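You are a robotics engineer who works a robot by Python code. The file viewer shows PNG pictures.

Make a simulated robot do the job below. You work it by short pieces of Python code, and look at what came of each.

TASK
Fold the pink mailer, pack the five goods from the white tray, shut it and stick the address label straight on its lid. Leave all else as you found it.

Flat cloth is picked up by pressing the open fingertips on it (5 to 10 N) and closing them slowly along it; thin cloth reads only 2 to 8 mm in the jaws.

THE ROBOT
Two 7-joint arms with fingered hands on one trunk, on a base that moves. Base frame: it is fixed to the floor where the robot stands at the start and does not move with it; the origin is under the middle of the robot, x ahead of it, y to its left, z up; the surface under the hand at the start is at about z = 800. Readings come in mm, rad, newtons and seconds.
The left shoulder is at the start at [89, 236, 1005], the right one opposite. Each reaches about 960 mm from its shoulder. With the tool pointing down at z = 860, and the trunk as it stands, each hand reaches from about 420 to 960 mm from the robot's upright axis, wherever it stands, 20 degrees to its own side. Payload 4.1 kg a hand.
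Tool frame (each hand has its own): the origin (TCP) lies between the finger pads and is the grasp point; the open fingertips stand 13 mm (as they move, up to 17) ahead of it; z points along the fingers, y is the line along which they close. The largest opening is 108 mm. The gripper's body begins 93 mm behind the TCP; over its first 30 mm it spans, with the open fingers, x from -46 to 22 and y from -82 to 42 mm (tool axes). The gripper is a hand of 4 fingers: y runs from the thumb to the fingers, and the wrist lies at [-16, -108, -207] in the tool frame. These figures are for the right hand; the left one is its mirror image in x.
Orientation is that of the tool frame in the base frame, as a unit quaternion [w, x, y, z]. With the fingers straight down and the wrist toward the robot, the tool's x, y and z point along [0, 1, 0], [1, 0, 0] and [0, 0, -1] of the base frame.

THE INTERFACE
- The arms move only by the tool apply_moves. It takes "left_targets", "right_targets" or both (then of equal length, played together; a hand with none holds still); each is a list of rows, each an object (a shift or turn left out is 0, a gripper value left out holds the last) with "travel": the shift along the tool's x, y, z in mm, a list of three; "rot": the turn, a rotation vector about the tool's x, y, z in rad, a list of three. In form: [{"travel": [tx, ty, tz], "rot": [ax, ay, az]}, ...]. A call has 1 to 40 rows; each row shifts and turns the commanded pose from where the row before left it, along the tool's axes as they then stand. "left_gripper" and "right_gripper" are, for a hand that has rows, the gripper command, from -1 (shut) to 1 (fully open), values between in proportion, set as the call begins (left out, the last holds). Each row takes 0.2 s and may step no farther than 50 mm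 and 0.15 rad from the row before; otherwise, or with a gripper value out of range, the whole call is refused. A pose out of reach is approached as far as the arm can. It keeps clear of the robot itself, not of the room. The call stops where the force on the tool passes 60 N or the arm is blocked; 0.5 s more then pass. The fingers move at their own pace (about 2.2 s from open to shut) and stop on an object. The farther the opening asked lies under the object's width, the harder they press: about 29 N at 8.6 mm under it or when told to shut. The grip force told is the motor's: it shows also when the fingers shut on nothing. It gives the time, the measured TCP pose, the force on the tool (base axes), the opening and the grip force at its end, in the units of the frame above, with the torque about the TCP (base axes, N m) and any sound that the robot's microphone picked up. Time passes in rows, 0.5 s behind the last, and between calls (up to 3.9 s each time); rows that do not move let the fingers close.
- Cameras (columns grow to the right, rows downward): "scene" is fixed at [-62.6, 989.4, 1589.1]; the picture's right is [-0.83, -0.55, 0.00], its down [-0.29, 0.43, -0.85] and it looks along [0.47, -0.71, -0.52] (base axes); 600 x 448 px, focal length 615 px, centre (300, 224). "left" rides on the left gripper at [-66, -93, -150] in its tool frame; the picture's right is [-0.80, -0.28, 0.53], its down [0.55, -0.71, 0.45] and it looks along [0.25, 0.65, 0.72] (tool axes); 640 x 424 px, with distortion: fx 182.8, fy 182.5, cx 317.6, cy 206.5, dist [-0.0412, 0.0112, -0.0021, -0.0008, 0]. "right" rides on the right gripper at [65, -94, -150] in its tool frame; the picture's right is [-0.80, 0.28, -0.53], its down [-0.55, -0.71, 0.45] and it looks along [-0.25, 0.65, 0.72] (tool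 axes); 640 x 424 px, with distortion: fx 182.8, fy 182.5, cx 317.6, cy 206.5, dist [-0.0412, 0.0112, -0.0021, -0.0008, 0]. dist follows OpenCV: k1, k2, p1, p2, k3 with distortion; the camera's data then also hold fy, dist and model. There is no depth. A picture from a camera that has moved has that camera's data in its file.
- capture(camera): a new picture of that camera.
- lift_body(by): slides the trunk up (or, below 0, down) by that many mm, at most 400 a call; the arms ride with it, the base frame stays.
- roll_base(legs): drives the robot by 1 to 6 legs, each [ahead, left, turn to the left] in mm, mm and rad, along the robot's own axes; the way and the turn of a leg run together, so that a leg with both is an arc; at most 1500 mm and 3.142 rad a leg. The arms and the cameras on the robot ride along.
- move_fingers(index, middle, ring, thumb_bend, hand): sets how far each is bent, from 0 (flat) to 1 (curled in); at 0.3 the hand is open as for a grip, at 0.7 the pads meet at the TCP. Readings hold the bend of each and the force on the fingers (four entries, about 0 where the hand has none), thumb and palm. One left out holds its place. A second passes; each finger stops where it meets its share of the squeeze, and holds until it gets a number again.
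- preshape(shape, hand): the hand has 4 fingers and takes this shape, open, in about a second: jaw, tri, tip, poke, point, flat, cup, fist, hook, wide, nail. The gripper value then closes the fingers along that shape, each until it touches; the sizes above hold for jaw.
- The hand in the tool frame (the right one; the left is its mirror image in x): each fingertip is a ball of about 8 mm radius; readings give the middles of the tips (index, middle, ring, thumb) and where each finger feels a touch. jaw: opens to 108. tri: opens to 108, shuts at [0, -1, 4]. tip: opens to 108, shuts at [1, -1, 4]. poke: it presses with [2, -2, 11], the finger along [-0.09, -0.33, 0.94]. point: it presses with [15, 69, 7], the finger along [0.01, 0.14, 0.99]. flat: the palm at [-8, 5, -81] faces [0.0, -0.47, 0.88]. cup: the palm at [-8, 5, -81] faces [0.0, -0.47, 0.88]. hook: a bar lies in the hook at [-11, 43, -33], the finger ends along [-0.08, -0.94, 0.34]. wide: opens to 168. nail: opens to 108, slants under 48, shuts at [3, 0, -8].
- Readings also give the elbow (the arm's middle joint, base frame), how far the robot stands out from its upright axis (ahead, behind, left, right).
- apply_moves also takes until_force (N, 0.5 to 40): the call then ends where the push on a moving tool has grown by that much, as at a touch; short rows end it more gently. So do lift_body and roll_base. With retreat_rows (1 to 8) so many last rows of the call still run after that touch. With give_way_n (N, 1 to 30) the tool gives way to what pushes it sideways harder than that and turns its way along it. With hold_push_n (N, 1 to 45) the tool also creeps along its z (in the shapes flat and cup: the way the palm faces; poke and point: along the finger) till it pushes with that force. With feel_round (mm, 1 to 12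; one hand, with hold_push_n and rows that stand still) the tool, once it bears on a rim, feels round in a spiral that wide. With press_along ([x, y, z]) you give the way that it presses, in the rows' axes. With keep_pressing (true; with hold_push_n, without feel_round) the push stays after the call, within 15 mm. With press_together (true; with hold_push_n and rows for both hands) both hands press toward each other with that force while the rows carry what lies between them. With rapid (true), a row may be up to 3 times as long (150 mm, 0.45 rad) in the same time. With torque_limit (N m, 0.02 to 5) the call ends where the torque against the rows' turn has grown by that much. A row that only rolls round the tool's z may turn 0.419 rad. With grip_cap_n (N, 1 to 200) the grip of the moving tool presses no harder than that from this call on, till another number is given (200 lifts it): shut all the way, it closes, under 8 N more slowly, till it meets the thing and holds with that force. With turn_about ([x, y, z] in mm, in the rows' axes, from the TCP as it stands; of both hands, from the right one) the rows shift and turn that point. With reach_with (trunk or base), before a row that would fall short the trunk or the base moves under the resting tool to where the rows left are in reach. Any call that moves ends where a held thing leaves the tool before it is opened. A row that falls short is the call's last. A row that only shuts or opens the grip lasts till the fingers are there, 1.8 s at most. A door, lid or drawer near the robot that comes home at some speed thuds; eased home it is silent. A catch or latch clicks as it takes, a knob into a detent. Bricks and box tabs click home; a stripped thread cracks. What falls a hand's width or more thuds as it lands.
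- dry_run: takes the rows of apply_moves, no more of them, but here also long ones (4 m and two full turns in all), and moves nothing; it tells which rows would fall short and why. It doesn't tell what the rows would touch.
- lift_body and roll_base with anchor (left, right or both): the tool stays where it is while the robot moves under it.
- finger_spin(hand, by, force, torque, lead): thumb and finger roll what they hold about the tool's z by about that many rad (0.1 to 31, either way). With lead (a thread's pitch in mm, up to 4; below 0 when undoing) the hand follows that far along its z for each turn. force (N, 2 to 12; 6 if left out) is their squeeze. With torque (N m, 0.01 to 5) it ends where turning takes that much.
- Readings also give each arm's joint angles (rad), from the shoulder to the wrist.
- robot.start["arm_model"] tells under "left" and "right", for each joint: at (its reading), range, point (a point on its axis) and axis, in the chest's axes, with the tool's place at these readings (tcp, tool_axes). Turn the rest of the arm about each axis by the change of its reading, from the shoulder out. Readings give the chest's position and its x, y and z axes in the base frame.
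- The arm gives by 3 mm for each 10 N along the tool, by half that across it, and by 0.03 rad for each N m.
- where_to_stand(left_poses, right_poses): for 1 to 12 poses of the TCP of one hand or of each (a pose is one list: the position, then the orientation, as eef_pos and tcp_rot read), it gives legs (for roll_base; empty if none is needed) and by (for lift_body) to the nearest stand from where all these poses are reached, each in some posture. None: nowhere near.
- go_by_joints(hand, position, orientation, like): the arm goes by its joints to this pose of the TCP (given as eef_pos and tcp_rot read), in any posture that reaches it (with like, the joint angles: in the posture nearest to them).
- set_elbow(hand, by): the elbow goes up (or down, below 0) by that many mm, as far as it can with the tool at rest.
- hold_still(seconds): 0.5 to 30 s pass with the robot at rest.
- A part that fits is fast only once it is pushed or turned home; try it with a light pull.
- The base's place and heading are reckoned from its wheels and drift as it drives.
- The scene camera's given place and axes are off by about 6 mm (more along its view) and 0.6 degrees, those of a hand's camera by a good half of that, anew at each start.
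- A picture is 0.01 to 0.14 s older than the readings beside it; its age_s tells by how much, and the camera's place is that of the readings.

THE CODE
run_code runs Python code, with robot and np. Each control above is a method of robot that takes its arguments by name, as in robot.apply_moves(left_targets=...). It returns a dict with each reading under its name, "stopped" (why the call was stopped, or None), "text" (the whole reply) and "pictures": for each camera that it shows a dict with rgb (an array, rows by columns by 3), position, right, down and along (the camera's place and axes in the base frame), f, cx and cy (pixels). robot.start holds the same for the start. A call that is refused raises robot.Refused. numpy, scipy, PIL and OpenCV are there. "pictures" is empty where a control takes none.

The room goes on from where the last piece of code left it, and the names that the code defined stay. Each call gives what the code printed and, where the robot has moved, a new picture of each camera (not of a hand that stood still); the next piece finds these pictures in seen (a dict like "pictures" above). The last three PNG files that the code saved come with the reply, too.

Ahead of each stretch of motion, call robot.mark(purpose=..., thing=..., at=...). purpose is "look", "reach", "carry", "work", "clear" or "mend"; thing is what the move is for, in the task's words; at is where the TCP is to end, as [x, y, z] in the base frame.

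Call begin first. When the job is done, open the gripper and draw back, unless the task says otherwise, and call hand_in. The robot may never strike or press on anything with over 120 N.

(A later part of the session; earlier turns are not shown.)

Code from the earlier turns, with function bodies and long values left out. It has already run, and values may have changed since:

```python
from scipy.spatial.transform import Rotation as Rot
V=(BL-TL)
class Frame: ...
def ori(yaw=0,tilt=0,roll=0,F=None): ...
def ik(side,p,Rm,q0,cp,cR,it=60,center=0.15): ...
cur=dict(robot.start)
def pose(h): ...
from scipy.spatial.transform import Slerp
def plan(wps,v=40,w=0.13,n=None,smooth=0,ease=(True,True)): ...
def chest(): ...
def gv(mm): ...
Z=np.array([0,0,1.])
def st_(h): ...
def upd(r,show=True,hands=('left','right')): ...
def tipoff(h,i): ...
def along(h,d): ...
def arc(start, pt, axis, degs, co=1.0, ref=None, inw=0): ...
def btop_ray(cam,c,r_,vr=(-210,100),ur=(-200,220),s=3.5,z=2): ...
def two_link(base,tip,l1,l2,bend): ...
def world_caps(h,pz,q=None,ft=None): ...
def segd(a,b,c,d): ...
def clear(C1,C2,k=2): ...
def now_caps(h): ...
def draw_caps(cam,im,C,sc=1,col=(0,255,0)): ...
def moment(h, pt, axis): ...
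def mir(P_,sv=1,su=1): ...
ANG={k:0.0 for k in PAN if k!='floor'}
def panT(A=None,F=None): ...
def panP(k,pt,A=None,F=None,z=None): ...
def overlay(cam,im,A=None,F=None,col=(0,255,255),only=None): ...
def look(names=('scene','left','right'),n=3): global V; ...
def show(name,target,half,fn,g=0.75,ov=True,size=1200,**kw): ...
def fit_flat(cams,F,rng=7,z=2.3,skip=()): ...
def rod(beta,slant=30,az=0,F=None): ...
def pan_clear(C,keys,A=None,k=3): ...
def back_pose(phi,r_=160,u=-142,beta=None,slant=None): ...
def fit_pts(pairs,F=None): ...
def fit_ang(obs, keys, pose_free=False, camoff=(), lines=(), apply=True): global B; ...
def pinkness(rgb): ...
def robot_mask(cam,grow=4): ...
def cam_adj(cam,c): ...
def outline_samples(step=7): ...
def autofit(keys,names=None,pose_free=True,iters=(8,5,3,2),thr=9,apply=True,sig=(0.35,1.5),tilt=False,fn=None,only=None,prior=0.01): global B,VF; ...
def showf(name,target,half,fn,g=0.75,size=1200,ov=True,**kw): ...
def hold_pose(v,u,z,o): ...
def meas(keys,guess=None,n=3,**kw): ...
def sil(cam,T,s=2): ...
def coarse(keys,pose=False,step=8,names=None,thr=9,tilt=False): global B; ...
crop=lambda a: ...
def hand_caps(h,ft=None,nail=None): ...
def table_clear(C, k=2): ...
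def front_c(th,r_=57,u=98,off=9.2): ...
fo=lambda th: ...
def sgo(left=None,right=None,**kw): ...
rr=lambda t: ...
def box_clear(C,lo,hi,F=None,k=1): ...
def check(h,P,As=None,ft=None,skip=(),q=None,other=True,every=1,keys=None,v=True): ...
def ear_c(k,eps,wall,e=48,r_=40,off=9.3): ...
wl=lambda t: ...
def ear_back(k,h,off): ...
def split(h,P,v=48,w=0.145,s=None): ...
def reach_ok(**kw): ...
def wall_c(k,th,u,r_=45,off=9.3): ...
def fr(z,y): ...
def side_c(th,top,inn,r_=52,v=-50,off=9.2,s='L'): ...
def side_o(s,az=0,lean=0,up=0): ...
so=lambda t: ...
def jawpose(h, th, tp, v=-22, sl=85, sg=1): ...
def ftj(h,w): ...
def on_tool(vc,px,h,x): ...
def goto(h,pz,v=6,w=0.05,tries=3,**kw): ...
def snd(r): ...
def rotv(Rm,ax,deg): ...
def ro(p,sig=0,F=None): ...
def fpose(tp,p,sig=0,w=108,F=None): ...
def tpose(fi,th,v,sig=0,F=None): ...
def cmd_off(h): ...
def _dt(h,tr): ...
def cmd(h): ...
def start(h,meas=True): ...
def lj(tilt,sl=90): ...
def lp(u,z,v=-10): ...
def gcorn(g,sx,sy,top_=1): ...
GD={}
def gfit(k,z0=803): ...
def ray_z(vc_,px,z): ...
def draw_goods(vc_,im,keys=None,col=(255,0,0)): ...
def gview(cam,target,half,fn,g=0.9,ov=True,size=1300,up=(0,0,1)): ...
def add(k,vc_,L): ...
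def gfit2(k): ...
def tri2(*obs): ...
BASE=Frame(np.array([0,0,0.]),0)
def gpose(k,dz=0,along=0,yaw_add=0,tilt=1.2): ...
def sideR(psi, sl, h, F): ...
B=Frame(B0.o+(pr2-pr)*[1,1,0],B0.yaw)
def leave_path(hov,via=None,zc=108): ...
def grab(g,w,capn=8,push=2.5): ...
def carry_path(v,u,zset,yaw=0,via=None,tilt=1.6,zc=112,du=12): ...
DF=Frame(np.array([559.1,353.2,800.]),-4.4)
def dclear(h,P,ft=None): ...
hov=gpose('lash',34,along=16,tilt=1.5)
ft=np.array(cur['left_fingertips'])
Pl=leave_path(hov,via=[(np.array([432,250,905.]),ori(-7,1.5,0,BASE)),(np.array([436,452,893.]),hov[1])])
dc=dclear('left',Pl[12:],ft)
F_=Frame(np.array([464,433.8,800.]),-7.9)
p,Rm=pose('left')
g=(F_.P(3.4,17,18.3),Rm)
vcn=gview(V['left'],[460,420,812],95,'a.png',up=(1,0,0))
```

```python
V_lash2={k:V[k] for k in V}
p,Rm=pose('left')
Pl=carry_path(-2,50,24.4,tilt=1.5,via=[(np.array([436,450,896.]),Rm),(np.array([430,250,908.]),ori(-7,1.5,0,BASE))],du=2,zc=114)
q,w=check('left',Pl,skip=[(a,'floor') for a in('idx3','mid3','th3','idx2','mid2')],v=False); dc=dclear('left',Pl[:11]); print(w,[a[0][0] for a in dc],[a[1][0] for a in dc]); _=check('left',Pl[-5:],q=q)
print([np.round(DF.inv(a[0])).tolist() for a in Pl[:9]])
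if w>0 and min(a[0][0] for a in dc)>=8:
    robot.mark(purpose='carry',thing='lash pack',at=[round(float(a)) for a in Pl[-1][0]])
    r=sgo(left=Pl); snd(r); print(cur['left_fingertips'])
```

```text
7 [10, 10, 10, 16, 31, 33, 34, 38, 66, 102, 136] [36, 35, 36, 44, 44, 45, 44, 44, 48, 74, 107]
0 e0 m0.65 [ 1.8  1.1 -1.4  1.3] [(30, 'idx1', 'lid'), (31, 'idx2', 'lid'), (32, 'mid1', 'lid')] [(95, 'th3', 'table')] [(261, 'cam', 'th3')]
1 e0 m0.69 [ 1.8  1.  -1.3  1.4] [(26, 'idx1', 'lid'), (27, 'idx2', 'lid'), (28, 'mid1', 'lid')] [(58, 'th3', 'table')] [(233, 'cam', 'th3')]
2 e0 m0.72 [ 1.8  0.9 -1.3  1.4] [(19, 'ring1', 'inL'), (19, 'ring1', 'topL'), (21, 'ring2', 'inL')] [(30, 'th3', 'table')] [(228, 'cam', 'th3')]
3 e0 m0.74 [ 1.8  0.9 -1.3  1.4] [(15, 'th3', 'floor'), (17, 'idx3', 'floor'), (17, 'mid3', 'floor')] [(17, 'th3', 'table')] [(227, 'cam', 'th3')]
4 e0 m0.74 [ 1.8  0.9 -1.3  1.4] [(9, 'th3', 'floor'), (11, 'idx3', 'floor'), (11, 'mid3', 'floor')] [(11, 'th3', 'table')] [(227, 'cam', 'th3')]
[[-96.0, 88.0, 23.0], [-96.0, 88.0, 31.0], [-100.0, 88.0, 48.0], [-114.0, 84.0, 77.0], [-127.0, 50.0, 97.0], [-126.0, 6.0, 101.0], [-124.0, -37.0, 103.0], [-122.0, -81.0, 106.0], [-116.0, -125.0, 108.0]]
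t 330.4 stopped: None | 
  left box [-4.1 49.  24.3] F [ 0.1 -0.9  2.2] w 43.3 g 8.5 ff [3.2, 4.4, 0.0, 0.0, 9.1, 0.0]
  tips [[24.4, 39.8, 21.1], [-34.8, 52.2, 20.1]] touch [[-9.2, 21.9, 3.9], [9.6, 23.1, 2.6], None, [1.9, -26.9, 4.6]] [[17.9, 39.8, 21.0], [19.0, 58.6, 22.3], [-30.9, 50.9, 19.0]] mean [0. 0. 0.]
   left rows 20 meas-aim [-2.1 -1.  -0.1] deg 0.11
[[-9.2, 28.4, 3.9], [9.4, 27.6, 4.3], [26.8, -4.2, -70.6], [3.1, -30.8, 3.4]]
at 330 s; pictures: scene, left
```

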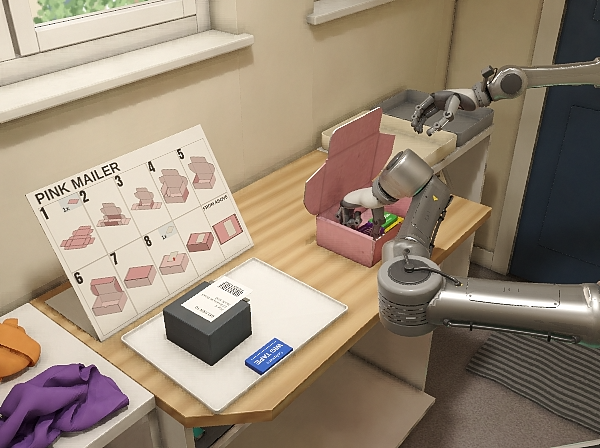

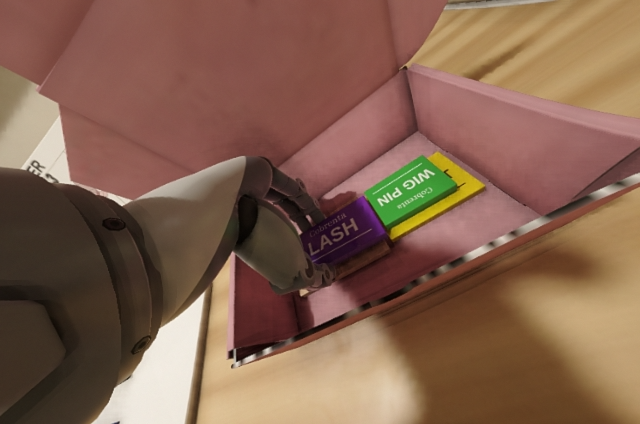

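```python
GD['tape'][:2]=[430.7,340.8]
TF=Frame(np.array([430.7,340.8,800.]),-8.3)
def lean(Rm,F,deg): return Rot.from_rotvec(F.R@np.array([0,-1,0.])*np.radians(deg)).as_matrix()@Rm
Rt=lean(ori(-90,1.2,0,TF),TF,4); print(np.round(TF.R.T@Rt,2))
gt=(TF.P(2,0,18.3),Rt); hov=(TF.P(2,0,52),Rt)
p,Rm=pose('left'); pb=B.inv(p)
Pl=[(p+Z*0.8,Rm)]*2+plan([(p+Z*0.8,Rm),(B.P(pb[0]-3,pb[1]-2,72),Rm),(B.P(-20,pb[1]+16,108),Rm),(B.P(-30,175,108),ori(-25,1.5,0)),(TF.P(-8,-40,88),Slerp([0,1],Rot.from_matrix([Rm,Rt]))(0.9).as_matrix()),hov],v=46,w=0.14,smooth=28)
ft=np.array(cur['left_fingertips']); ft[:2,1]+=10; ft[3,1]-=10
q,w=check('left',Pl,ft=ft,skip=[(a,'floor') for a in('idx3','mid3','th3','idx2','mid2')],every=2)
ft2=ft.copy(); ft2[:2,1]=56; ft2[3,1]=-56
print(dclear('left',Pl[8:]+[gt],ft2))
Rp=lean(ori(-90,1.2,0),B,4)
ft3=ft.copy(); ft3[:2,1]=52; ft3[3,1]=-52
_=check('left',[(B.P(-20,160,115),Rp),(B.P(-18,10,115),Rp),(B.P(-12,6,70),Rp),(B.P(-8,6,37),Rp)],ft=ft3,q=q)
```

```text
[[ 1.   -0.    0.07]
 [-0.   -1.   -0.02]
 [ 0.07  0.02 -1.  ]]
0 e0 m0.61 [ 1.7  0.8 -1.4  1.3] [(18, 'ring1', 'inL'), (18, 'ring1', 'topL'), (18, 'th2', 'front')] [(12, 'th3', 'table')] [(229, 'cam', 'th3')]
2 e0 m0.62 [ 1.8  0.9 -1.4  1.3] [(18, 'th2', 'front'), (20, 'ring1', 'inL'), (20, 'ring1', 'topL')] [(30, 'th3', 'table')] [(230, 'cam', 'th3')]
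4 e0 m0.65 [ 1.8  1.  -1.4  1.2] [(21, 'th3', 'inL'), (21, 'th3', 'topL'), (23, 'mid3', 'inL')] [(92, 'th3', 'table')] [(288, 'cam', 'th3')]
6 e0 m0.64 [ 1.9  1.2 -1.1  0.8] [(26, 'idx3', 'outL'), (26, 'idx3', 'topL'), (31, 'idx3', 'inL')] [(94, 'th3', 'table')] [(360, 'idx1', 'th3')]
8 e0 m0.68 [ 1.8  1.5 -1.   0.3] [(67, 'mid1', 'dustL'), (69, 'mid2', 'dustL'), (71, 'idx1', 'dustL')] [(87, 'th3', 'wtray')] [(419, 'idx1', 'th3')]
10 e0 m0.79 [ 1.7  1.8 -1.1 -0.3] [(125, 'mid1', 'dustL'), (126, 'mid2', 'dustL'), (127, 'idx1', 'dustL')] [(82, 'th3', 'wtray')] [(484, 'idx1', 'th3')]
12 e0 m0.72 [ 1.5  2.1 -1.3 -0.8] [(191, 'mid1', 'dustL'), (192, 'mid2', 'dustL'), (193, 'idx2', 'outL')] [(76, 'th3', 'wtray')] [(553, 'idx1', 'th3')]
14 e0 m0.43 [ 1.2  2.1 -1.6 -1.2] [(259, 'mid1', 'dustL'), (260, 'mid2', 'dustL'), (262, 'idx2', 'outL')] [(61, 'th3', 'wtray')] [(565, 'upper', 'upper')]
16 e0 m0.30 [ 1.   2.1 -1.7 -1.5] [(288, 'mid1', 'dustL'), (289, 'mid2', 'dustL'), (289, 'palm', 'dustL')] [(36, 'th3', 'wtray')] [(560, 'upper', 'upper')]
[((182, 'th3'), (157, 'th3')), ((146, 'th3'), (126, 'th3')), ((114, 'th3'), (103, 'th3')), ((88, 'th3'), (88, 'ring1')), ((74, 'th3'), (72, 'ring1')), ((70, 'ring1'), (66, 'ring1')), ((52, 'ring1'), (63, 'ring1')), ((39, 'ring1'), (54, 'ring1')), ((34, 'ring1'), (51, 'ring1')), ((32, 'ring1'), (49, 'palm'))]
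0 e0 m0.60 [ 1.3  2.  -1.4 -0.9] [(28, 'idx3', 'inL'), (28, 'idx3', 'topL'), (29, 'idx3', 'outL')] [(102, 'th3', 'table')] [(336, 'mid2', 'th3')]
1 e0 m0.72 [ 1.3  1.9 -1.3 -0.7] [(25, 'flange', 'tuck'), (25, 'wrist', 'tuck'), (34, 'palm', 'lid')] [(102, 'th3', 'table')] [(189, 'mid2', 'th3')]
2 e0 m0.76 [ 1.3  1.9 -1.2 -0.7] [(21, 'wrist2', 'tuck'), (23, 'wrist', 'tuck'), (25, 'flange', 'tuck')] [(57, 'th3', 'table')] [(195, 'idx1', 'th3')]
3 e0 m0.79 [ 1.3  1.8 -1.2 -0.7] [(20, 'wrist2', 'tuck'), (21, 'th3', 'floor'), (23, 'idx3', 'floor')] [(24, 'th3', 'table')] [(208, 'idx1', 'th3')]
at 330 s; pictures: none, as the robot has not moved
```

```python
robot.mark(purpose='reach',thing='wig tape',at=[round(float(a)) for a in hov[0]])
r=sgo(left=Pl,lg=70); snd(r)
look(); vcn=gview(V['left'],[431,341,812],85,'a.png',up=(0,-1,0)); print(cur['left_fingertips'],cur['left_elbow'])
```

```text
t 334.2 stopped: None | 
  left box [-88.8 470.   51.2] F [-0.5  0.   0.2] w 69.7 g 0.1 ff [0.0, 0.0, 0.0, 0.0, 0.0, 0.0]
  tips [[-99.7, 427.3, 48.3], [-82.3, 511.7, 47.8]] touch None [] mean [0. 0. 0.]
   left rows 17 meas-aim [ 0.5 -0.4 -0.8] deg 0.48
[[-9.5, 43.0, 3.5], [8.4, 41.6, 4.2], [27.4, -8.5, -60.1], [4.7, -42.0, 2.5]] [106.8, 414.7, 1012.8]
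at 334 s; pictures: scene, left, a.png
```

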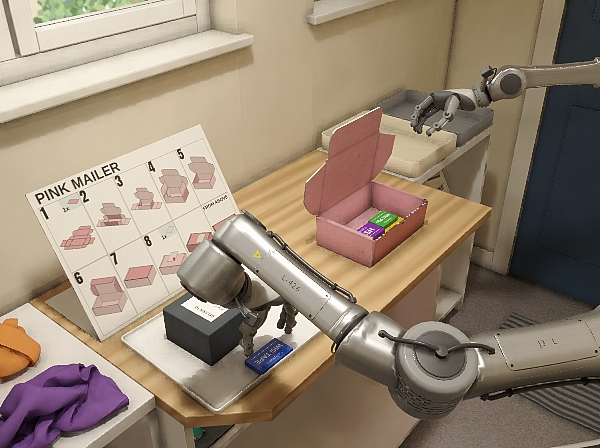

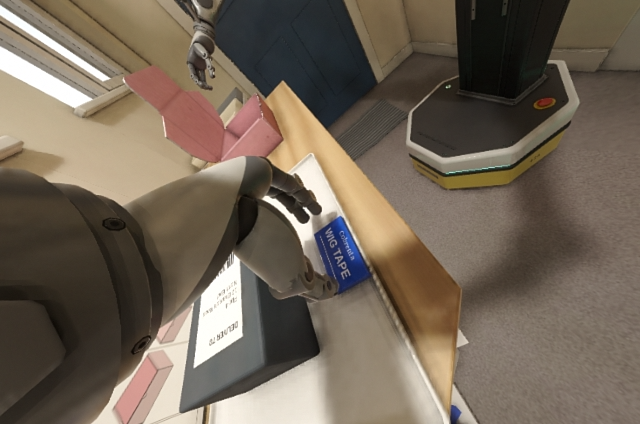

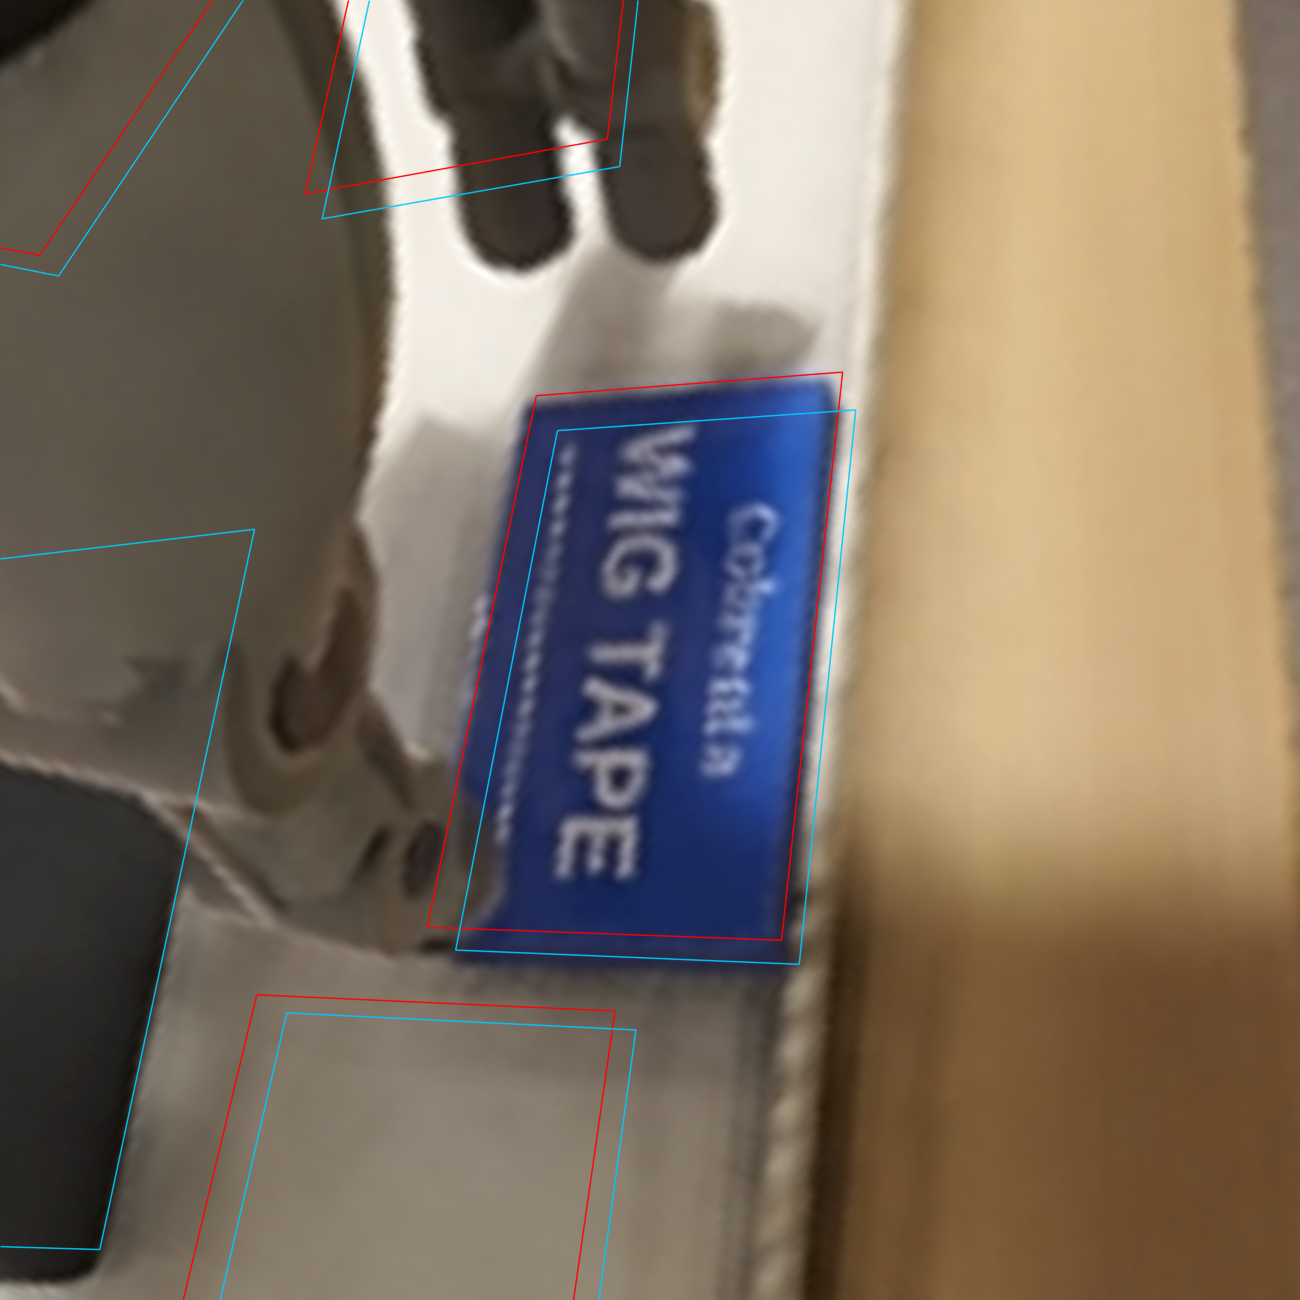

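```python
V_tape={k:V[k] for k in V}
gt=(TF.P(3.2,1.2,18.3),Rt)
robot.mark(purpose='reach',thing='wig tape',at=[round(float(a)) for a in gt[0]])
ok=grab(gt,94,capn=8.5,push=2.0)
look(); vcn=gview(V['left'],[431,341,812],85,'a.png',up=(0,-1,0))
```

```text
t 336.8 stopped: stopped in row 8 (left hand): the force on the tool changed by as much as was asked; the commanded pose now lies on the row's line, as far along as the tool got | 
  left box [-88.4 472.5  16.5] F [-1.1 -0.8 -0.4] w 95.0 g 0.0 ff [0.0, 0.0, 0.0, 0.1, 0.2, 0.1]
  tips [[-100.3, 417.9, 13.1], [-79.5, 526.9, 12.6]] touch None [] mean [0. 0. 0.]
   left rows 8 meas-aim [-0.3  0.9  5.2] deg 0.27
[433.8, 342.5, 816.5] None
t 338.9 stopped: None | 
  left box [-88.4 471.5  16.9] F [-0.4  0.1  2.2] w 74.8 g 8.0 ff [4.5, 4.1, 0.0, 0.0, 10.7, 0.0]
  tips [[-100.3, 427.0, 13.7], [-81.6, 518.0, 13.5]] touch [[-10.0, 38.8, 4.1], [10.4, 38.7, 4.2], None, [3.8, -44.6, 5.0]] [[-99.6, 433.0, 12.9], [-79.2, 432.3, 14.1], [-82.6, 515.8, 11.3]] mean [0.57 0.41 2.21]
   left rows 3 meas-aim [ 0.  -1.   0.4] deg 0.0
[433.7, 341.5, 816.9] [[-10.5, 44.8, 3.4], [10.1, 44.5, 4.1], [27.8, -6.0, -69.2], [4.8, -46.8, 2.8]] [[-10.0, 38.8, 4.1], [10.4, 38.7, 4.2], None, [3.8, -44.6, 5.0]]
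at 339 s; pictures: scene, left, a.png
```

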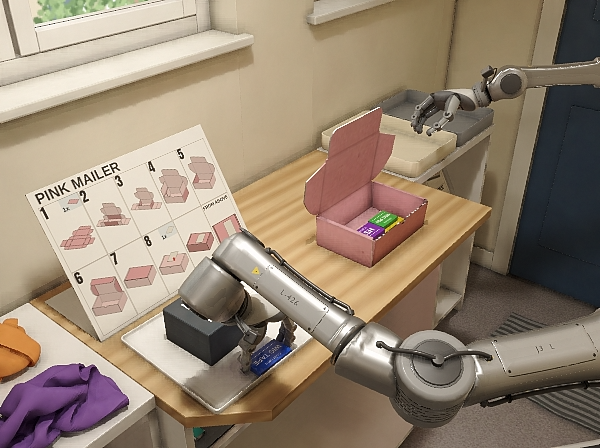

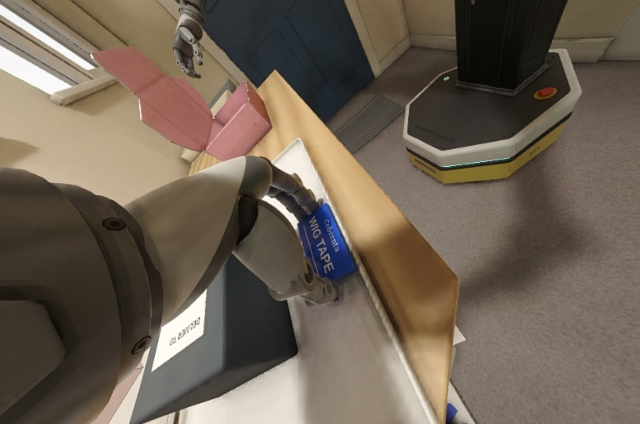

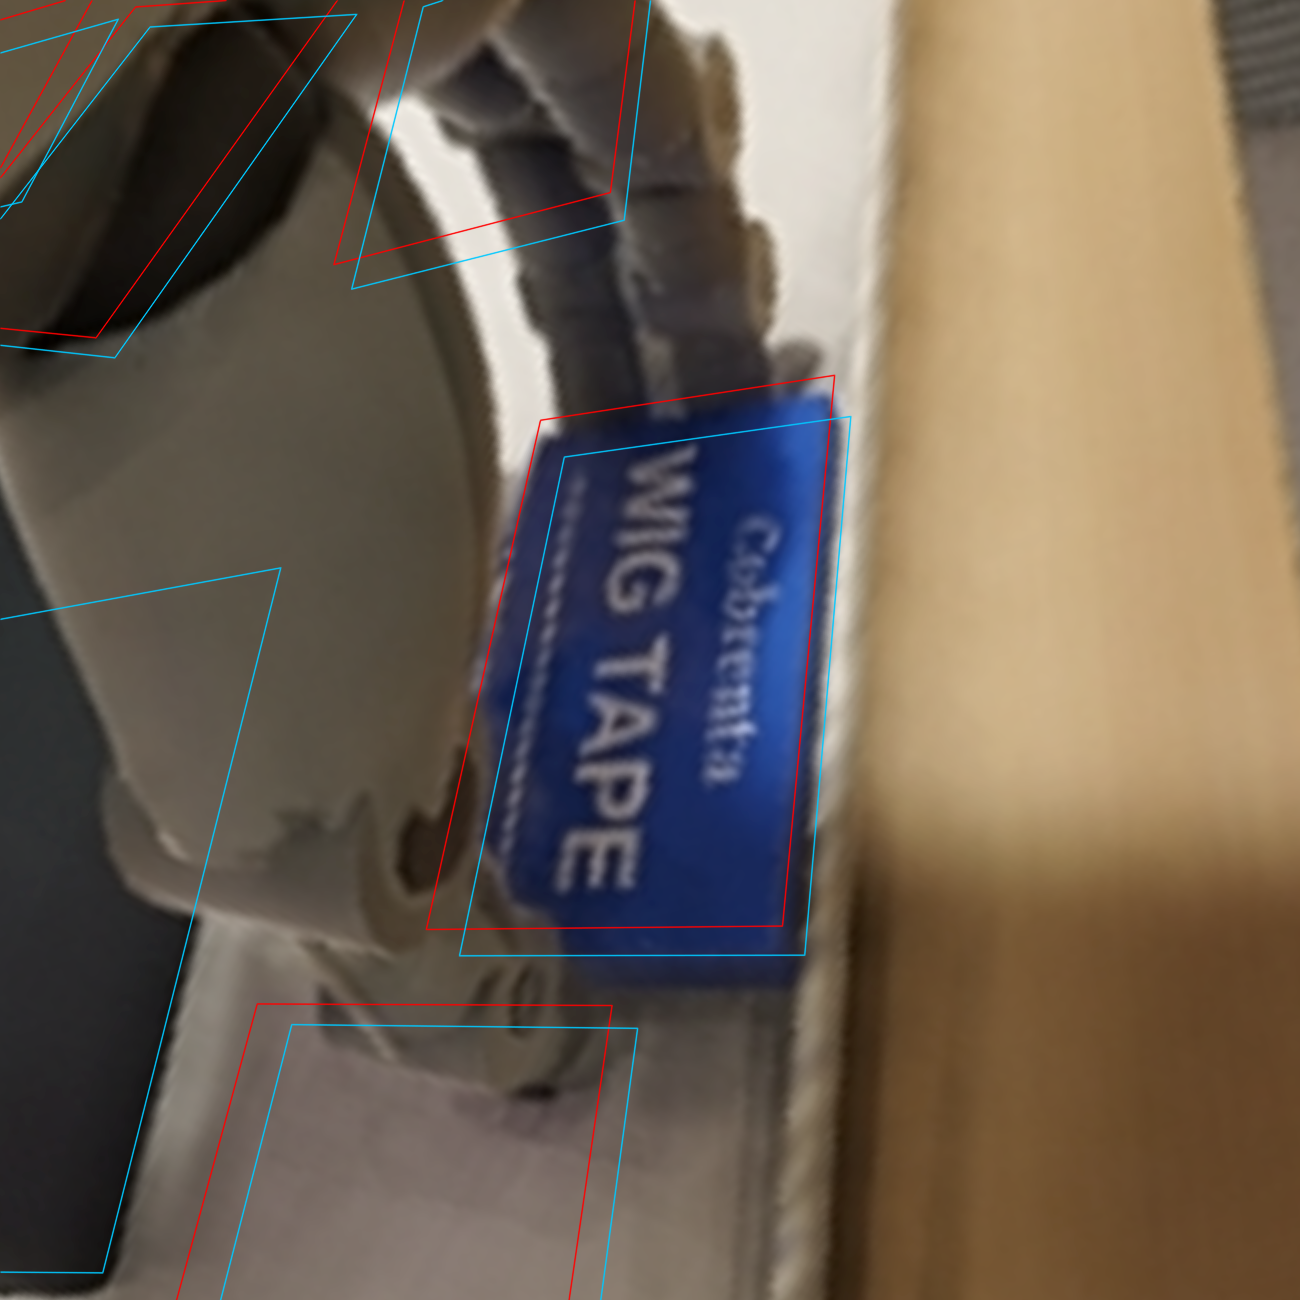

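```python
_=autofit(['front','lid','dustL','dustR','tuck'],iters=(6,4,3,2))
p,Rm=pose('left'); Rp=lean(ori(-90,1.2,0),B,4)
bk=TF.R[:,0]
Pl=[(p+Z*5+bk*1.0,Rm),(p+Z*13+bk*1.5,Rm)]
Pl+=plan([Pl[-1],(p+Z*50,Rm),(B.P(-45,300,106),Rp),(B.P(-26,175,114),Rp),(B.P(-20,10,116),Rp),(B.P(-9,4,76),Rp),(B.P(-5,4,42.5),Rp)],v=44,w=0.13,smooth=30)+[(B.P(-5,4,36.3),Rp)]
q,w=check('left',Pl,every=2); print([np.round(B.inv(a[0])).tolist() for a in Pl[-8:]])
if w>0:
    robot.mark(purpose='carry',thing='wig tape',at=[round(float(a)) for a in Pl[-1][0]])
    r=sgo(left=Pl); snd(r); print(cur['left_fingertips'])
```

```text
{'front': (84.7, 0.3), 'lid': (12.9, 0.2), 'dustL': (1.0, 0.5), 'dustR': (10.0, 0.5), 'tuck': (0.1, 0.7)} pose [-1.8 -1.4  0. ] n {'scene': 341, 'left': 286, 'right': 242} med 0.31
  cams {'scene': [-0.0, 0.1, 0.0, 0.0, 0.0, 0.0], 'left': [-0.1, 0.1, 0.3, 0.2, 0.1, -0.2], 'right': [-0.1, 0.0, -0.3, 0.3, 0.3, 0.7]}
0 e0 m0.30 [ 1.   2.  -1.7 -1.5] [(291, 'mid1', 'dustL'), (291, 'palm', 'dustL'), (292, 'mid2', 'outL')] [(7, 'th3', 'wtray')] [(560, 'upper', 'upper')]
2 e0 m0.30 [ 1.   2.1 -1.7 -1.5] [(282, 'mid1', 'dustL'), (283, 'mid2', 'dustL'), (285, 'palm', 'dustL')] [(31, 'th3', 'wtray')] [(560, 'upper', 'upper')]
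4 e0 m0.37 [ 1.2  2.1 -1.6 -1.3] [(220, 'mid1', 'dustL'), (221, 'mid2', 'dustL'), (223, 'mid3', 'dustL')] [(66, 'th3', 'wtray')] [(557, 'upper', 'upper')]
6 e0 m0.46 [ 1.3  2.1 -1.5 -1.1] [(144, 'palm', 'dustL'), (145, 'mid1', 'dustL'), (145, 'mid2', 'dustL')] [(84, 'th3', 'wtray')] [(507, 'mid1', 'th3')]
8 e0 m0.54 [ 1.3  2.  -1.5 -1. ] [(73, 'palm', 'dustL'), (77, 'ring1', 'dustL'), (78, 'idx2', 'outL')] [(94, 'th3', 'wtray')] [(423, 'idx1', 'th3')]
10 e0 m0.61 [ 1.4  2.  -1.4 -0.8] [(27, 'idx3', 'outL'), (27, 'idx3', 'topL'), (28, 'idx3', 'eFL')] [(101, 'th3', 'table')] [(338, 'idx1', 'th3')]
12 e0 m0.67 [ 1.4  1.9 -1.3 -0.7] [(27, 'th3', 'outL'), (27, 'th3', 'topL'), (29, 'th3', 'inL')] [(103, 'th3', 'table')] [(254, 'mid1', 'th3')]
14 e0 m0.74 [ 1.3  1.8 -1.3 -0.7] [(23, 'wrist', 'tuck'), (23, 'wrist2', 'tuck'), (24, 'flange', 'tuck')] [(69, 'th3', 'table')] [(192, 'idx1', 'th3')]
16 e0 m0.77 [ 1.3  1.8 -1.2 -0.7] [(16, 'wrist2', 'tuck'), (20, 'wrist', 'tuck'), (22, 'flange', 'lid')] [(30, 'th3', 'table')] [(201, 'idx1', 'th3')]
17 e0 m0.77 [ 1.3  1.8 -1.2 -0.7] [(17, 'wrist2', 'tuck'), (21, 'wrist', 'tuck'), (22, 'th3', 'floor')] [(24, 'th3', 'table')] [(204, 'idx1', 'th3')]
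[[-26.0, 161.0, 114.0], [-24.0, 118.0, 115.0], [-22.0, 76.0, 115.0], [-20.0, 34.0, 112.0], [-12.0, 8.0, 82.0], [-7.0, 5.0, 55.0], [-5.0, 4.0, 43.0], [-5.0, 4.0, 36.0]]
t 343.0 stopped: None | 
  left box [-4.9  2.1 36.5] F [-0.1 -1.   2.4] w 74.8 g 8.2 ff [4.3, 3.7, 0.1, 0.1, 10.7, 0.1]
  tips [[-15.2, -42.7, 33.4], [0.1, 48.9, 33.0]] touch [[-9.9, 39.2, 4.1], [8.8, 39.3, 4.4], None, [4.5, -43.9, 4.4]] [[-14.5, -37.1, 32.6], [4.2, -37.2, 33.6], [-0.1, 45.9, 31.5]] mean [0. 0. 0.]
   left rows 18 meas-aim [ 0.1 -1.9  0.2] deg 0.12
[[-10.5, 44.8, 3.4], [9.5, 45.3, 4.1], [27.7, -3.5, -71.1], [4.8, -46.8, 2.8]]
at 343 s; pictures: scene, left
```

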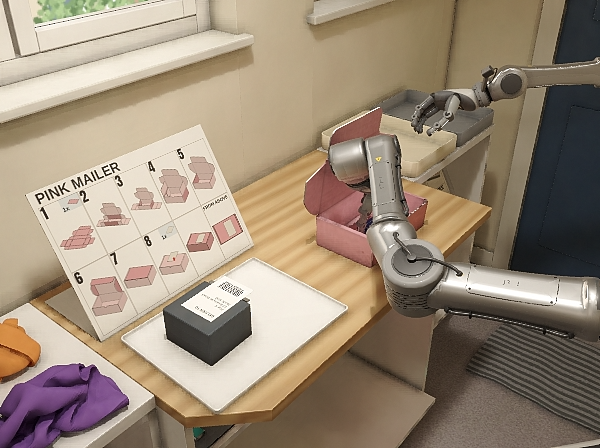

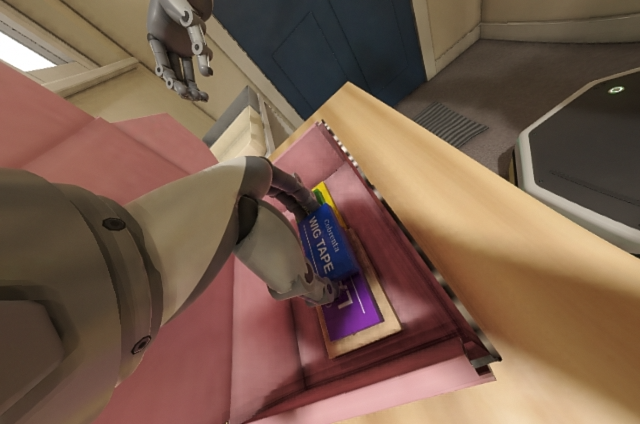

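```python
def tri_ft(h,w):
    a=w/108; o=np.array([[9.3,61.5,4.0],[-9.5,61.5,4.5],[-27.4,-7.9,-57],[-6.7,-62,2.0]]); s=np.array([[9.3,7,4.2],[-9.5,7,4.2],[-27.2,-4.5,-70],[0.5,-8,3.5]])
    f=s+(o-s)*a
    if h=='left': f[:,0]*=-1
    return f
def pitchR(p,F=None): return ori(0,90-p,0,F)
PO=np.array([0,-0.5,4.0])
def tuck_pose(th,p,d=42,u=12,lid=None,A=None):
    A=dict(A or ANG,tuck=th); 
    if lid is not None: A['lid']=lid
    X=panP('tuck',(292+d,u),A); Rm=pitchR(p); return (X-Rm@PO,Rm),A
print('hinge',np.round(B.inv(panP('lid',(147.5,0))),1),'crease',np.round(B.inv(panP('lid',(292,0))),1),'edge',np.round(B.inv(panP('tuck',(358.5,0))),1))
pin0,_=tuck_pose(0,62)
hovL=(pin0[0]+B.R@np.array([-9,0,52.]),pin0[1])
p,Rm=pose('left'); pb=B.inv(p)
PlA=[(p+Z*0.8,Rm)]*2+plan([(p+Z*0.8,Rm),(B.P(pb[0]-12,pb[1],118),Rm),(B.P(-45,10,215),ori(-42,12,0)),(B.P(-25,12,305),ori(-8,26,0)),hovL],v=42,w=0.14,smooth=30)
# right: thumb and middle finger on the top of the right wall
Rr0=rotv(sideR(84,42,'right',B),(0,1,0),0); f=tri_ft('right',40)
for a in np.arange(-15,15,0.25):
    R_=rotv(Rr0,(0,1,0),a); dz=(R_@f[3])[2]-1.0-(R_@f[1])[2]
    if abs(dz)<0.15: Rh=R_; print('roll',a,np.round((B.R.T@Rh@f.T).T,1))
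c=(Rh@f[1]+Rh@f[3])/2
holdR=(B.P(-18,-113.5,76+8.8)-c,Rh)
PrA=plan([pose('right'),(holdR[0]+B.R@np.array([0,-25,40.]),Rh),(holdR[0]+Z*5,Rh)],v=25,smooth=20)
PrA=[pose('right')]*(len(PlA)-len(PrA))+PrA
ql=np.array(cur['left_joint angles']); qr=np.array(cur['right_joint angles'])
for i in range(len(PlA)):
    qr,_,_,_=ik('right',*PrA[i],qr,*chest(),it=14)
    ql,w=check('left',[PlA[i]],q=ql,ft=tri_ft('left',92),other=world_caps('right',PrA[i],qr,tri_ft('right',40)))
CR=world_caps('right',PrA[-1],qr,tri_ft('right',40)); _=check('right',[holdR],q=qr,ft=tri_ft('right',40),other=None)
print('arc')
ths=np.linspace(0,104,9); arc=[tuck_pose(t,np.interp(t,[0,45,104],[62,30,4]),lid=np.interp(t,[0,104],[ANG['lid'],7])) for t in ths]
for pz,A in arc: ql,w=check('left',[pz],As=[A],q=ql,ft=tri_ft('left',2),other=CR,skip=[(a,'tuck') for a in('idx3','mid3','th3')])
print(reach_ok(left=PlA+split('left',[a[0] for a in arc],s=PlA[-1]),right=PrA))
```

```text
hinge [80.8  0.  74.3] crease [ 61.8   0.  217.6] edge [ 52.9   0.  283.5]
roll -5.75 [[ 27.5   6.4   6.9]
 [ 27.6  -6.   -7.2]
 [-15.  -65.7  22. ]
 [-27.3   3.7  -6.3]]
roll -5.5 [[ 27.5   6.4   6.8]
 [ 27.5  -6.   -7.3]
 [-14.9 -65.7  22. ]
 [-27.3   3.7  -6.2]]
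0 e0 m0.73 [ 1.3  1.7 -1.3 -0.7] [(16, 'wrist2', 'tuck'), (21, 'wrist', 'tuck'), (22, 'wrist', 'lid')] [(25, 'th3', 'table')] [(203, 'idx1', 'th3')]
0 e0 m0.73 [ 1.3  1.7 -1.3 -0.7] [(16, 'wrist2', 'tuck'), (21, 'wrist', 'tuck'), (22, 'wrist', 'lid')] [(25, 'th3', 'table')] [(203, 'idx1', 'th3')]
0 e0 m0.71 [ 1.3  1.7 -1.3 -0.7] [(16, 'wrist2', 'tuck'), (21, 'wrist', 'tuck'), (23, 'flange', 'tuck')] [(41, 'th3', 'table')] [(196, 'idx1', 'th3')]
0 e0 m0.69 [ 1.3  1.8 -1.3 -0.7] [(22, 'wrist2', 'tuck'), (23, 'wrist', 'tuck'), (24, 'flange', 'tuck')] [(71, 'th3', 'table')] [(186, 'idx1', 'th3')]
0 e0 m0.70 [ 1.4  1.8 -1.3 -0.5] [(32, 'flange', 'tuck'), (32, 'wrist', 'tuck'), (33, 'palm', 'tuck')] [(109, 'th3', 'table')] [(178, 'idx2', 'th3')]
0 e0 m0.77 [ 1.5  1.7 -1.2 -0.4] [(34, 'palm', 'tuck'), (40, 'ring1', 'tuck'), (41, 'palm', 'lid')] [(127, 'th3', 'table')] [(175, 'idx2', 'th3')]
0 e0 m0.83 [ 1.6  1.6 -1.2 -0.2] [(35, 'palm', 'tuck'), (41, 'ring1', 'tuck'), (45, 'ring1', 'lid')] [(141, 'th3', 'table')] [(177, 'idx2', 'th3')]
0 e0 m0.85 [ 1.7  1.6 -1.1  0. ] [(38, 'palm', 'tuck'), (43, 'ring1', 'tuck'), (49, 'ring1', 'lid')] [(155, 'th3', 'table')] [(180, 'idx2', 'th3')]
0 e0 m0.77 [ 1.7  1.5 -1.1  0.2] [(42, 'palm', 'tuck'), (46, 'ring1', 'tuck'), (49, 'mid2', 'lid')] [(168, 'th3', 'table')] [(180, 'idx2', 'th3')]
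0 e0 m0.71 [ 1.8  1.4 -1.1  0.4] [(46, 'mid2', 'tuck'), (48, 'mid3', 'tuck'), (50, 'mid1', 'tuck')] [(182, 'th3', 'table')] [(177, 'idx3', 'th3')]
0 e0 m0.66 [ 1.9  1.3 -1.1  0.6] [(41, 'mid2', 'tuck'), (43, 'mid3', 'tuck'), (47, 'mid1', 'tuck')] [(197, 'th3', 'table')] [(172, 'idx3', 'th3')]
0 e0 m0.62 [ 1.9  1.1 -1.2  0.8] [(34, 'mid2', 'tuck'), (35, 'mid3', 'tuck'), (44, 'idx2', 'tuck')] [(213, 'th3', 'table')] [(173, 'idx3', 'idx3')]
0 e0 m0.60 [ 1.9  1.  -1.2  1. ] [(29, 'mid2', 'tuck'), (29, 'mid3', 'tuck'), (36, 'idx2', 'tuck')] [(229, 'th3', 'table')] [(175, 'idx3', 'idx3')]
0 e0 m0.59 [ 1.9  0.9 -1.3  1.1] [(24, 'mid3', 'tuck'), (30, 'idx3', 'tuck'), (35, 'mid2', 'tuck')] [(246, 'th3', 'table')] [(185, 'idx3', 'idx3')]
0 e0 m0.61 [ 1.9  0.9 -1.3  1.2] [(29, 'mid3', 'tuck'), (32, 'idx3', 'tuck'), (46, 'mid2', 'tuck')] [(251, 'mid3', 'card')] [(187, 'cam', 'cam')]
0 e0 m0.63 [ 1.8  0.8 -1.4  1.3] [(36, 'mid3', 'tuck'), (37, 'idx3', 'tuck'), (55, 'mid2', 'tuck')] [(232, 'mid3', 'card')] [(173, 'cam', 'cam')]
0 e0 m0.64 [ 1.7  0.8 -1.4  1.3] [(50, 'idx3', 'tuck'), (50, 'mid3', 'tuck'), (56, 'th3', 'tuck')] [(219, 'mid3', 'card')] [(171, 'cam', 'cam')]
0 e0 m0.65 [ 1.6  0.8 -1.4  1.3] [(44, 'th3', 'tuck'), (55, 'th2', 'tuck'), (58, 'idx3', 'tuck')] [(214, 'mid3', 'card')] [(172, 'cam', 'cam')]
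0 e0 m0.73 [ 1.8 -2.   0.5 -1.6] [(1, 'mid3', 'outR'), (1, 'mid3', 'topR'), (1, 'th3', 'inR')] [(76, 'mid3', 'table')] [(99,)]
arc
0 e0 m0.69 [ 1.7  0.7 -1.3  1.4] [(6, 'mid2', 'tuck'), (8, 'idx2', 'tuck'), (9, 'th2', 'tuck')] [(208, 'ring1', 'card')] [(135, 'cam', 'cam')]
0 e0 m0.68 [ 1.8  0.5 -1.3  1.5] [(7, 'mid2', 'tuck'), (8, 'th2', 'tuck'), (9, 'idx2', 'tuck')] [(216, 'ring1', 'card')] [(114, 'cam', 'cam')]
0 e0 m0.66 [ 1.8  0.2 -1.3  1.6] [(7, 'th2', 'tuck'), (8, 'mid2', 'tuck'), (10, 'idx2', 'tuck')] [(206, 'wrist2', 'table')] [(97, 'cam', 'cam')]
0 e0 m0.64 [ 1.8 -0.  -1.4  1.7] [(6, 'th2', 'tuck'), (9, 'mid2', 'tuck'), (11, 'idx2', 'tuck')] [(164, 'wrist2', 'table')] [(87, 'cam', 'cam')]
0 e0 m0.63 [ 1.8 -0.2 -1.4  1.7] [(4, 'th2', 'tuck'), (11, 'mid2', 'tuck'), (12, 'idx2', 'tuck')] [(128, 'wrist2', 'table')] [(85, 'cam', 'cam')]
0 e0 m0.63 [ 1.8 -0.4 -1.4  1.8] [(1, 'th2', 'tuck'), (13, 'mid2', 'tuck'), (14, 'idx2', 'tuck')] [(98, 'wrist2', 'table')] [(88, 'cam', 'cam')]
0 e0 m0.65 [ 1.7 -0.6 -1.4  1.8] [(-1, 'th2', 'tuck'), (14, 'mid2', 'tuck'), (15, 'idx2', 'tuck')] [(68, 'wrist2', 'table')] [(97, 'cam', 'cam')]
0 e0 m0.67 [ 1.7 -0.7 -1.3  1.8] [(-4, 'th2', 'tuck'), (15, 'mid2', 'tuck'), (16, 'idx2', 'tuck')] [(40, 'wrist2', 'table')] [(89, 'cam', 'th2')]
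0 e0 m0.69 [ 1.6 -0.9 -1.3  1.9] [(-7, 'th2', 'tuck'), (16, 'mid2', 'tuck'), (17, 'idx2', 'tuck')] [(14, 'wrist2', 'table')] [(74, 'cam', 'th2')]
True
at 343 s; pictures: scene
```

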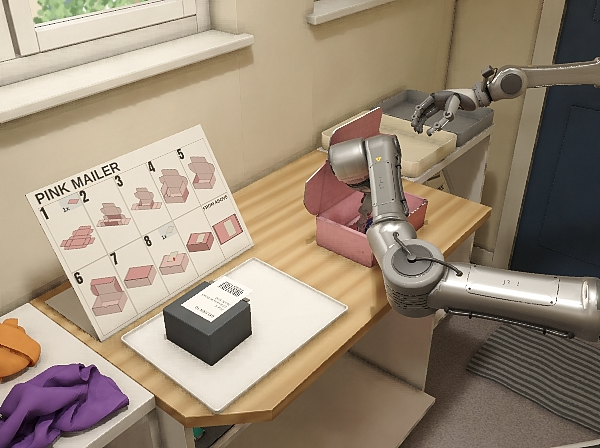

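```python
pin0,_=tuck_pose(0,64,d=51)
hovL=(pin0[0]+B.R@np.array([-9,0,44.]),pin0[1])
p,Rm=pose('left'); pb=B.inv(p)
PlA=[(p+Z*0.8,Rm)]*2+plan([(p+Z*0.8,Rm),(B.P(pb[0]-14,pb[1],118),Rm),(B.P(-45,10,215),ori(-42,12,0)),(B.P(-22,12,308),ori(-8,25,0)),hovL],v=42,w=0.14,smooth=30)
PrA=plan([pose('right'),(holdR[0]+B.R@np.array([0,-25,40.]),Rh),(holdR[0]+Z*5,Rh)],v=25,smooth=20)
PrA=[pose('right')]*(len(PlA)-len(PrA))+PrA
robot.mark(purpose='reach',thing='pink mailer',at=[round(float(a)) for a in holdR[0]])
r=robot.preshape(shape='tri',hand='right'); upd(r,False,hands=['right'])
robot.mark(purpose='reach',thing='tuck of the pink mailer',at=[round(float(a)) for a in hovL[0]])
r=sgo(left=PlA,right=PrA,lg=90,rg=40); snd(r); print(cur['right_fingertips'],cur['left_elbow'])
look(); _=autofit(['front','lid','dustL','dustR','tuck'],iters=(6,4,3,2))
_=showf('right',(0,-60,80),130,'a.png'); _=showf('left',(20,0,200),150,'b.png')
```

```text
t 348.5 stopped: None | 
  left box [ 45.1  10.2 316.7] F [-0.4 -0.1  0.2] w 89.5 g 0.1 ff [0.0, 0.0, 0.0, 0.1, 0.0, 0.0]
  right box [ -16.3 -112.4   96.9] F [-0.5  1.   0.4] w 40.7 g 0.0 ff [0.0, 0.0, 0.0, 0.0, 0.0, 0.0]
  tips [[95.0, 0.9, 336.1], [-1.5, 17.2, 292.3]] touch None [] mean [0. 0. 0.]
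  tips [[12.3, -107.1, 104.1], [-43.7, -109.7, 90.1]] touch None [] mean [0. 0. 0.]
   left rows 18 meas-aim [ 0.4 -1.8  0.8] deg 0.12
   right rows 18 meas-aim [ 1.8 -0.1  0.3] deg 0.19
[[9.0, 28.4, 3.2], [-9.0, 28.4, 4.1], [-26.9, -7.4, -59.5], [-3.3, -28.0, 2.7]] [212.3, 196.2, 1117.8]
{'front': (85.1, 0.8), 'lid': (13.0, 0.2), 'dustL': (-1.6, 0.7), 'dustR': (12.3, 0.8), 'tuck': (-0.1, 0.8)} pose [1.8 3.1 0.4] n {'scene': 224, 'left': 113, 'right': 208} med 0.36
  cams {'scene': [-0.0, -0.0, 0.0, -0.1, 0.0, -0.0], 'left': [0.0, -0.1, -0.1, -0.1, -0.0, -0.2], 'right': [-0.1, -0.0, -0.2, 0.5, 0.4, 0.2]}
at 348 s; pictures: scene, right, left, a.png, b.png
```

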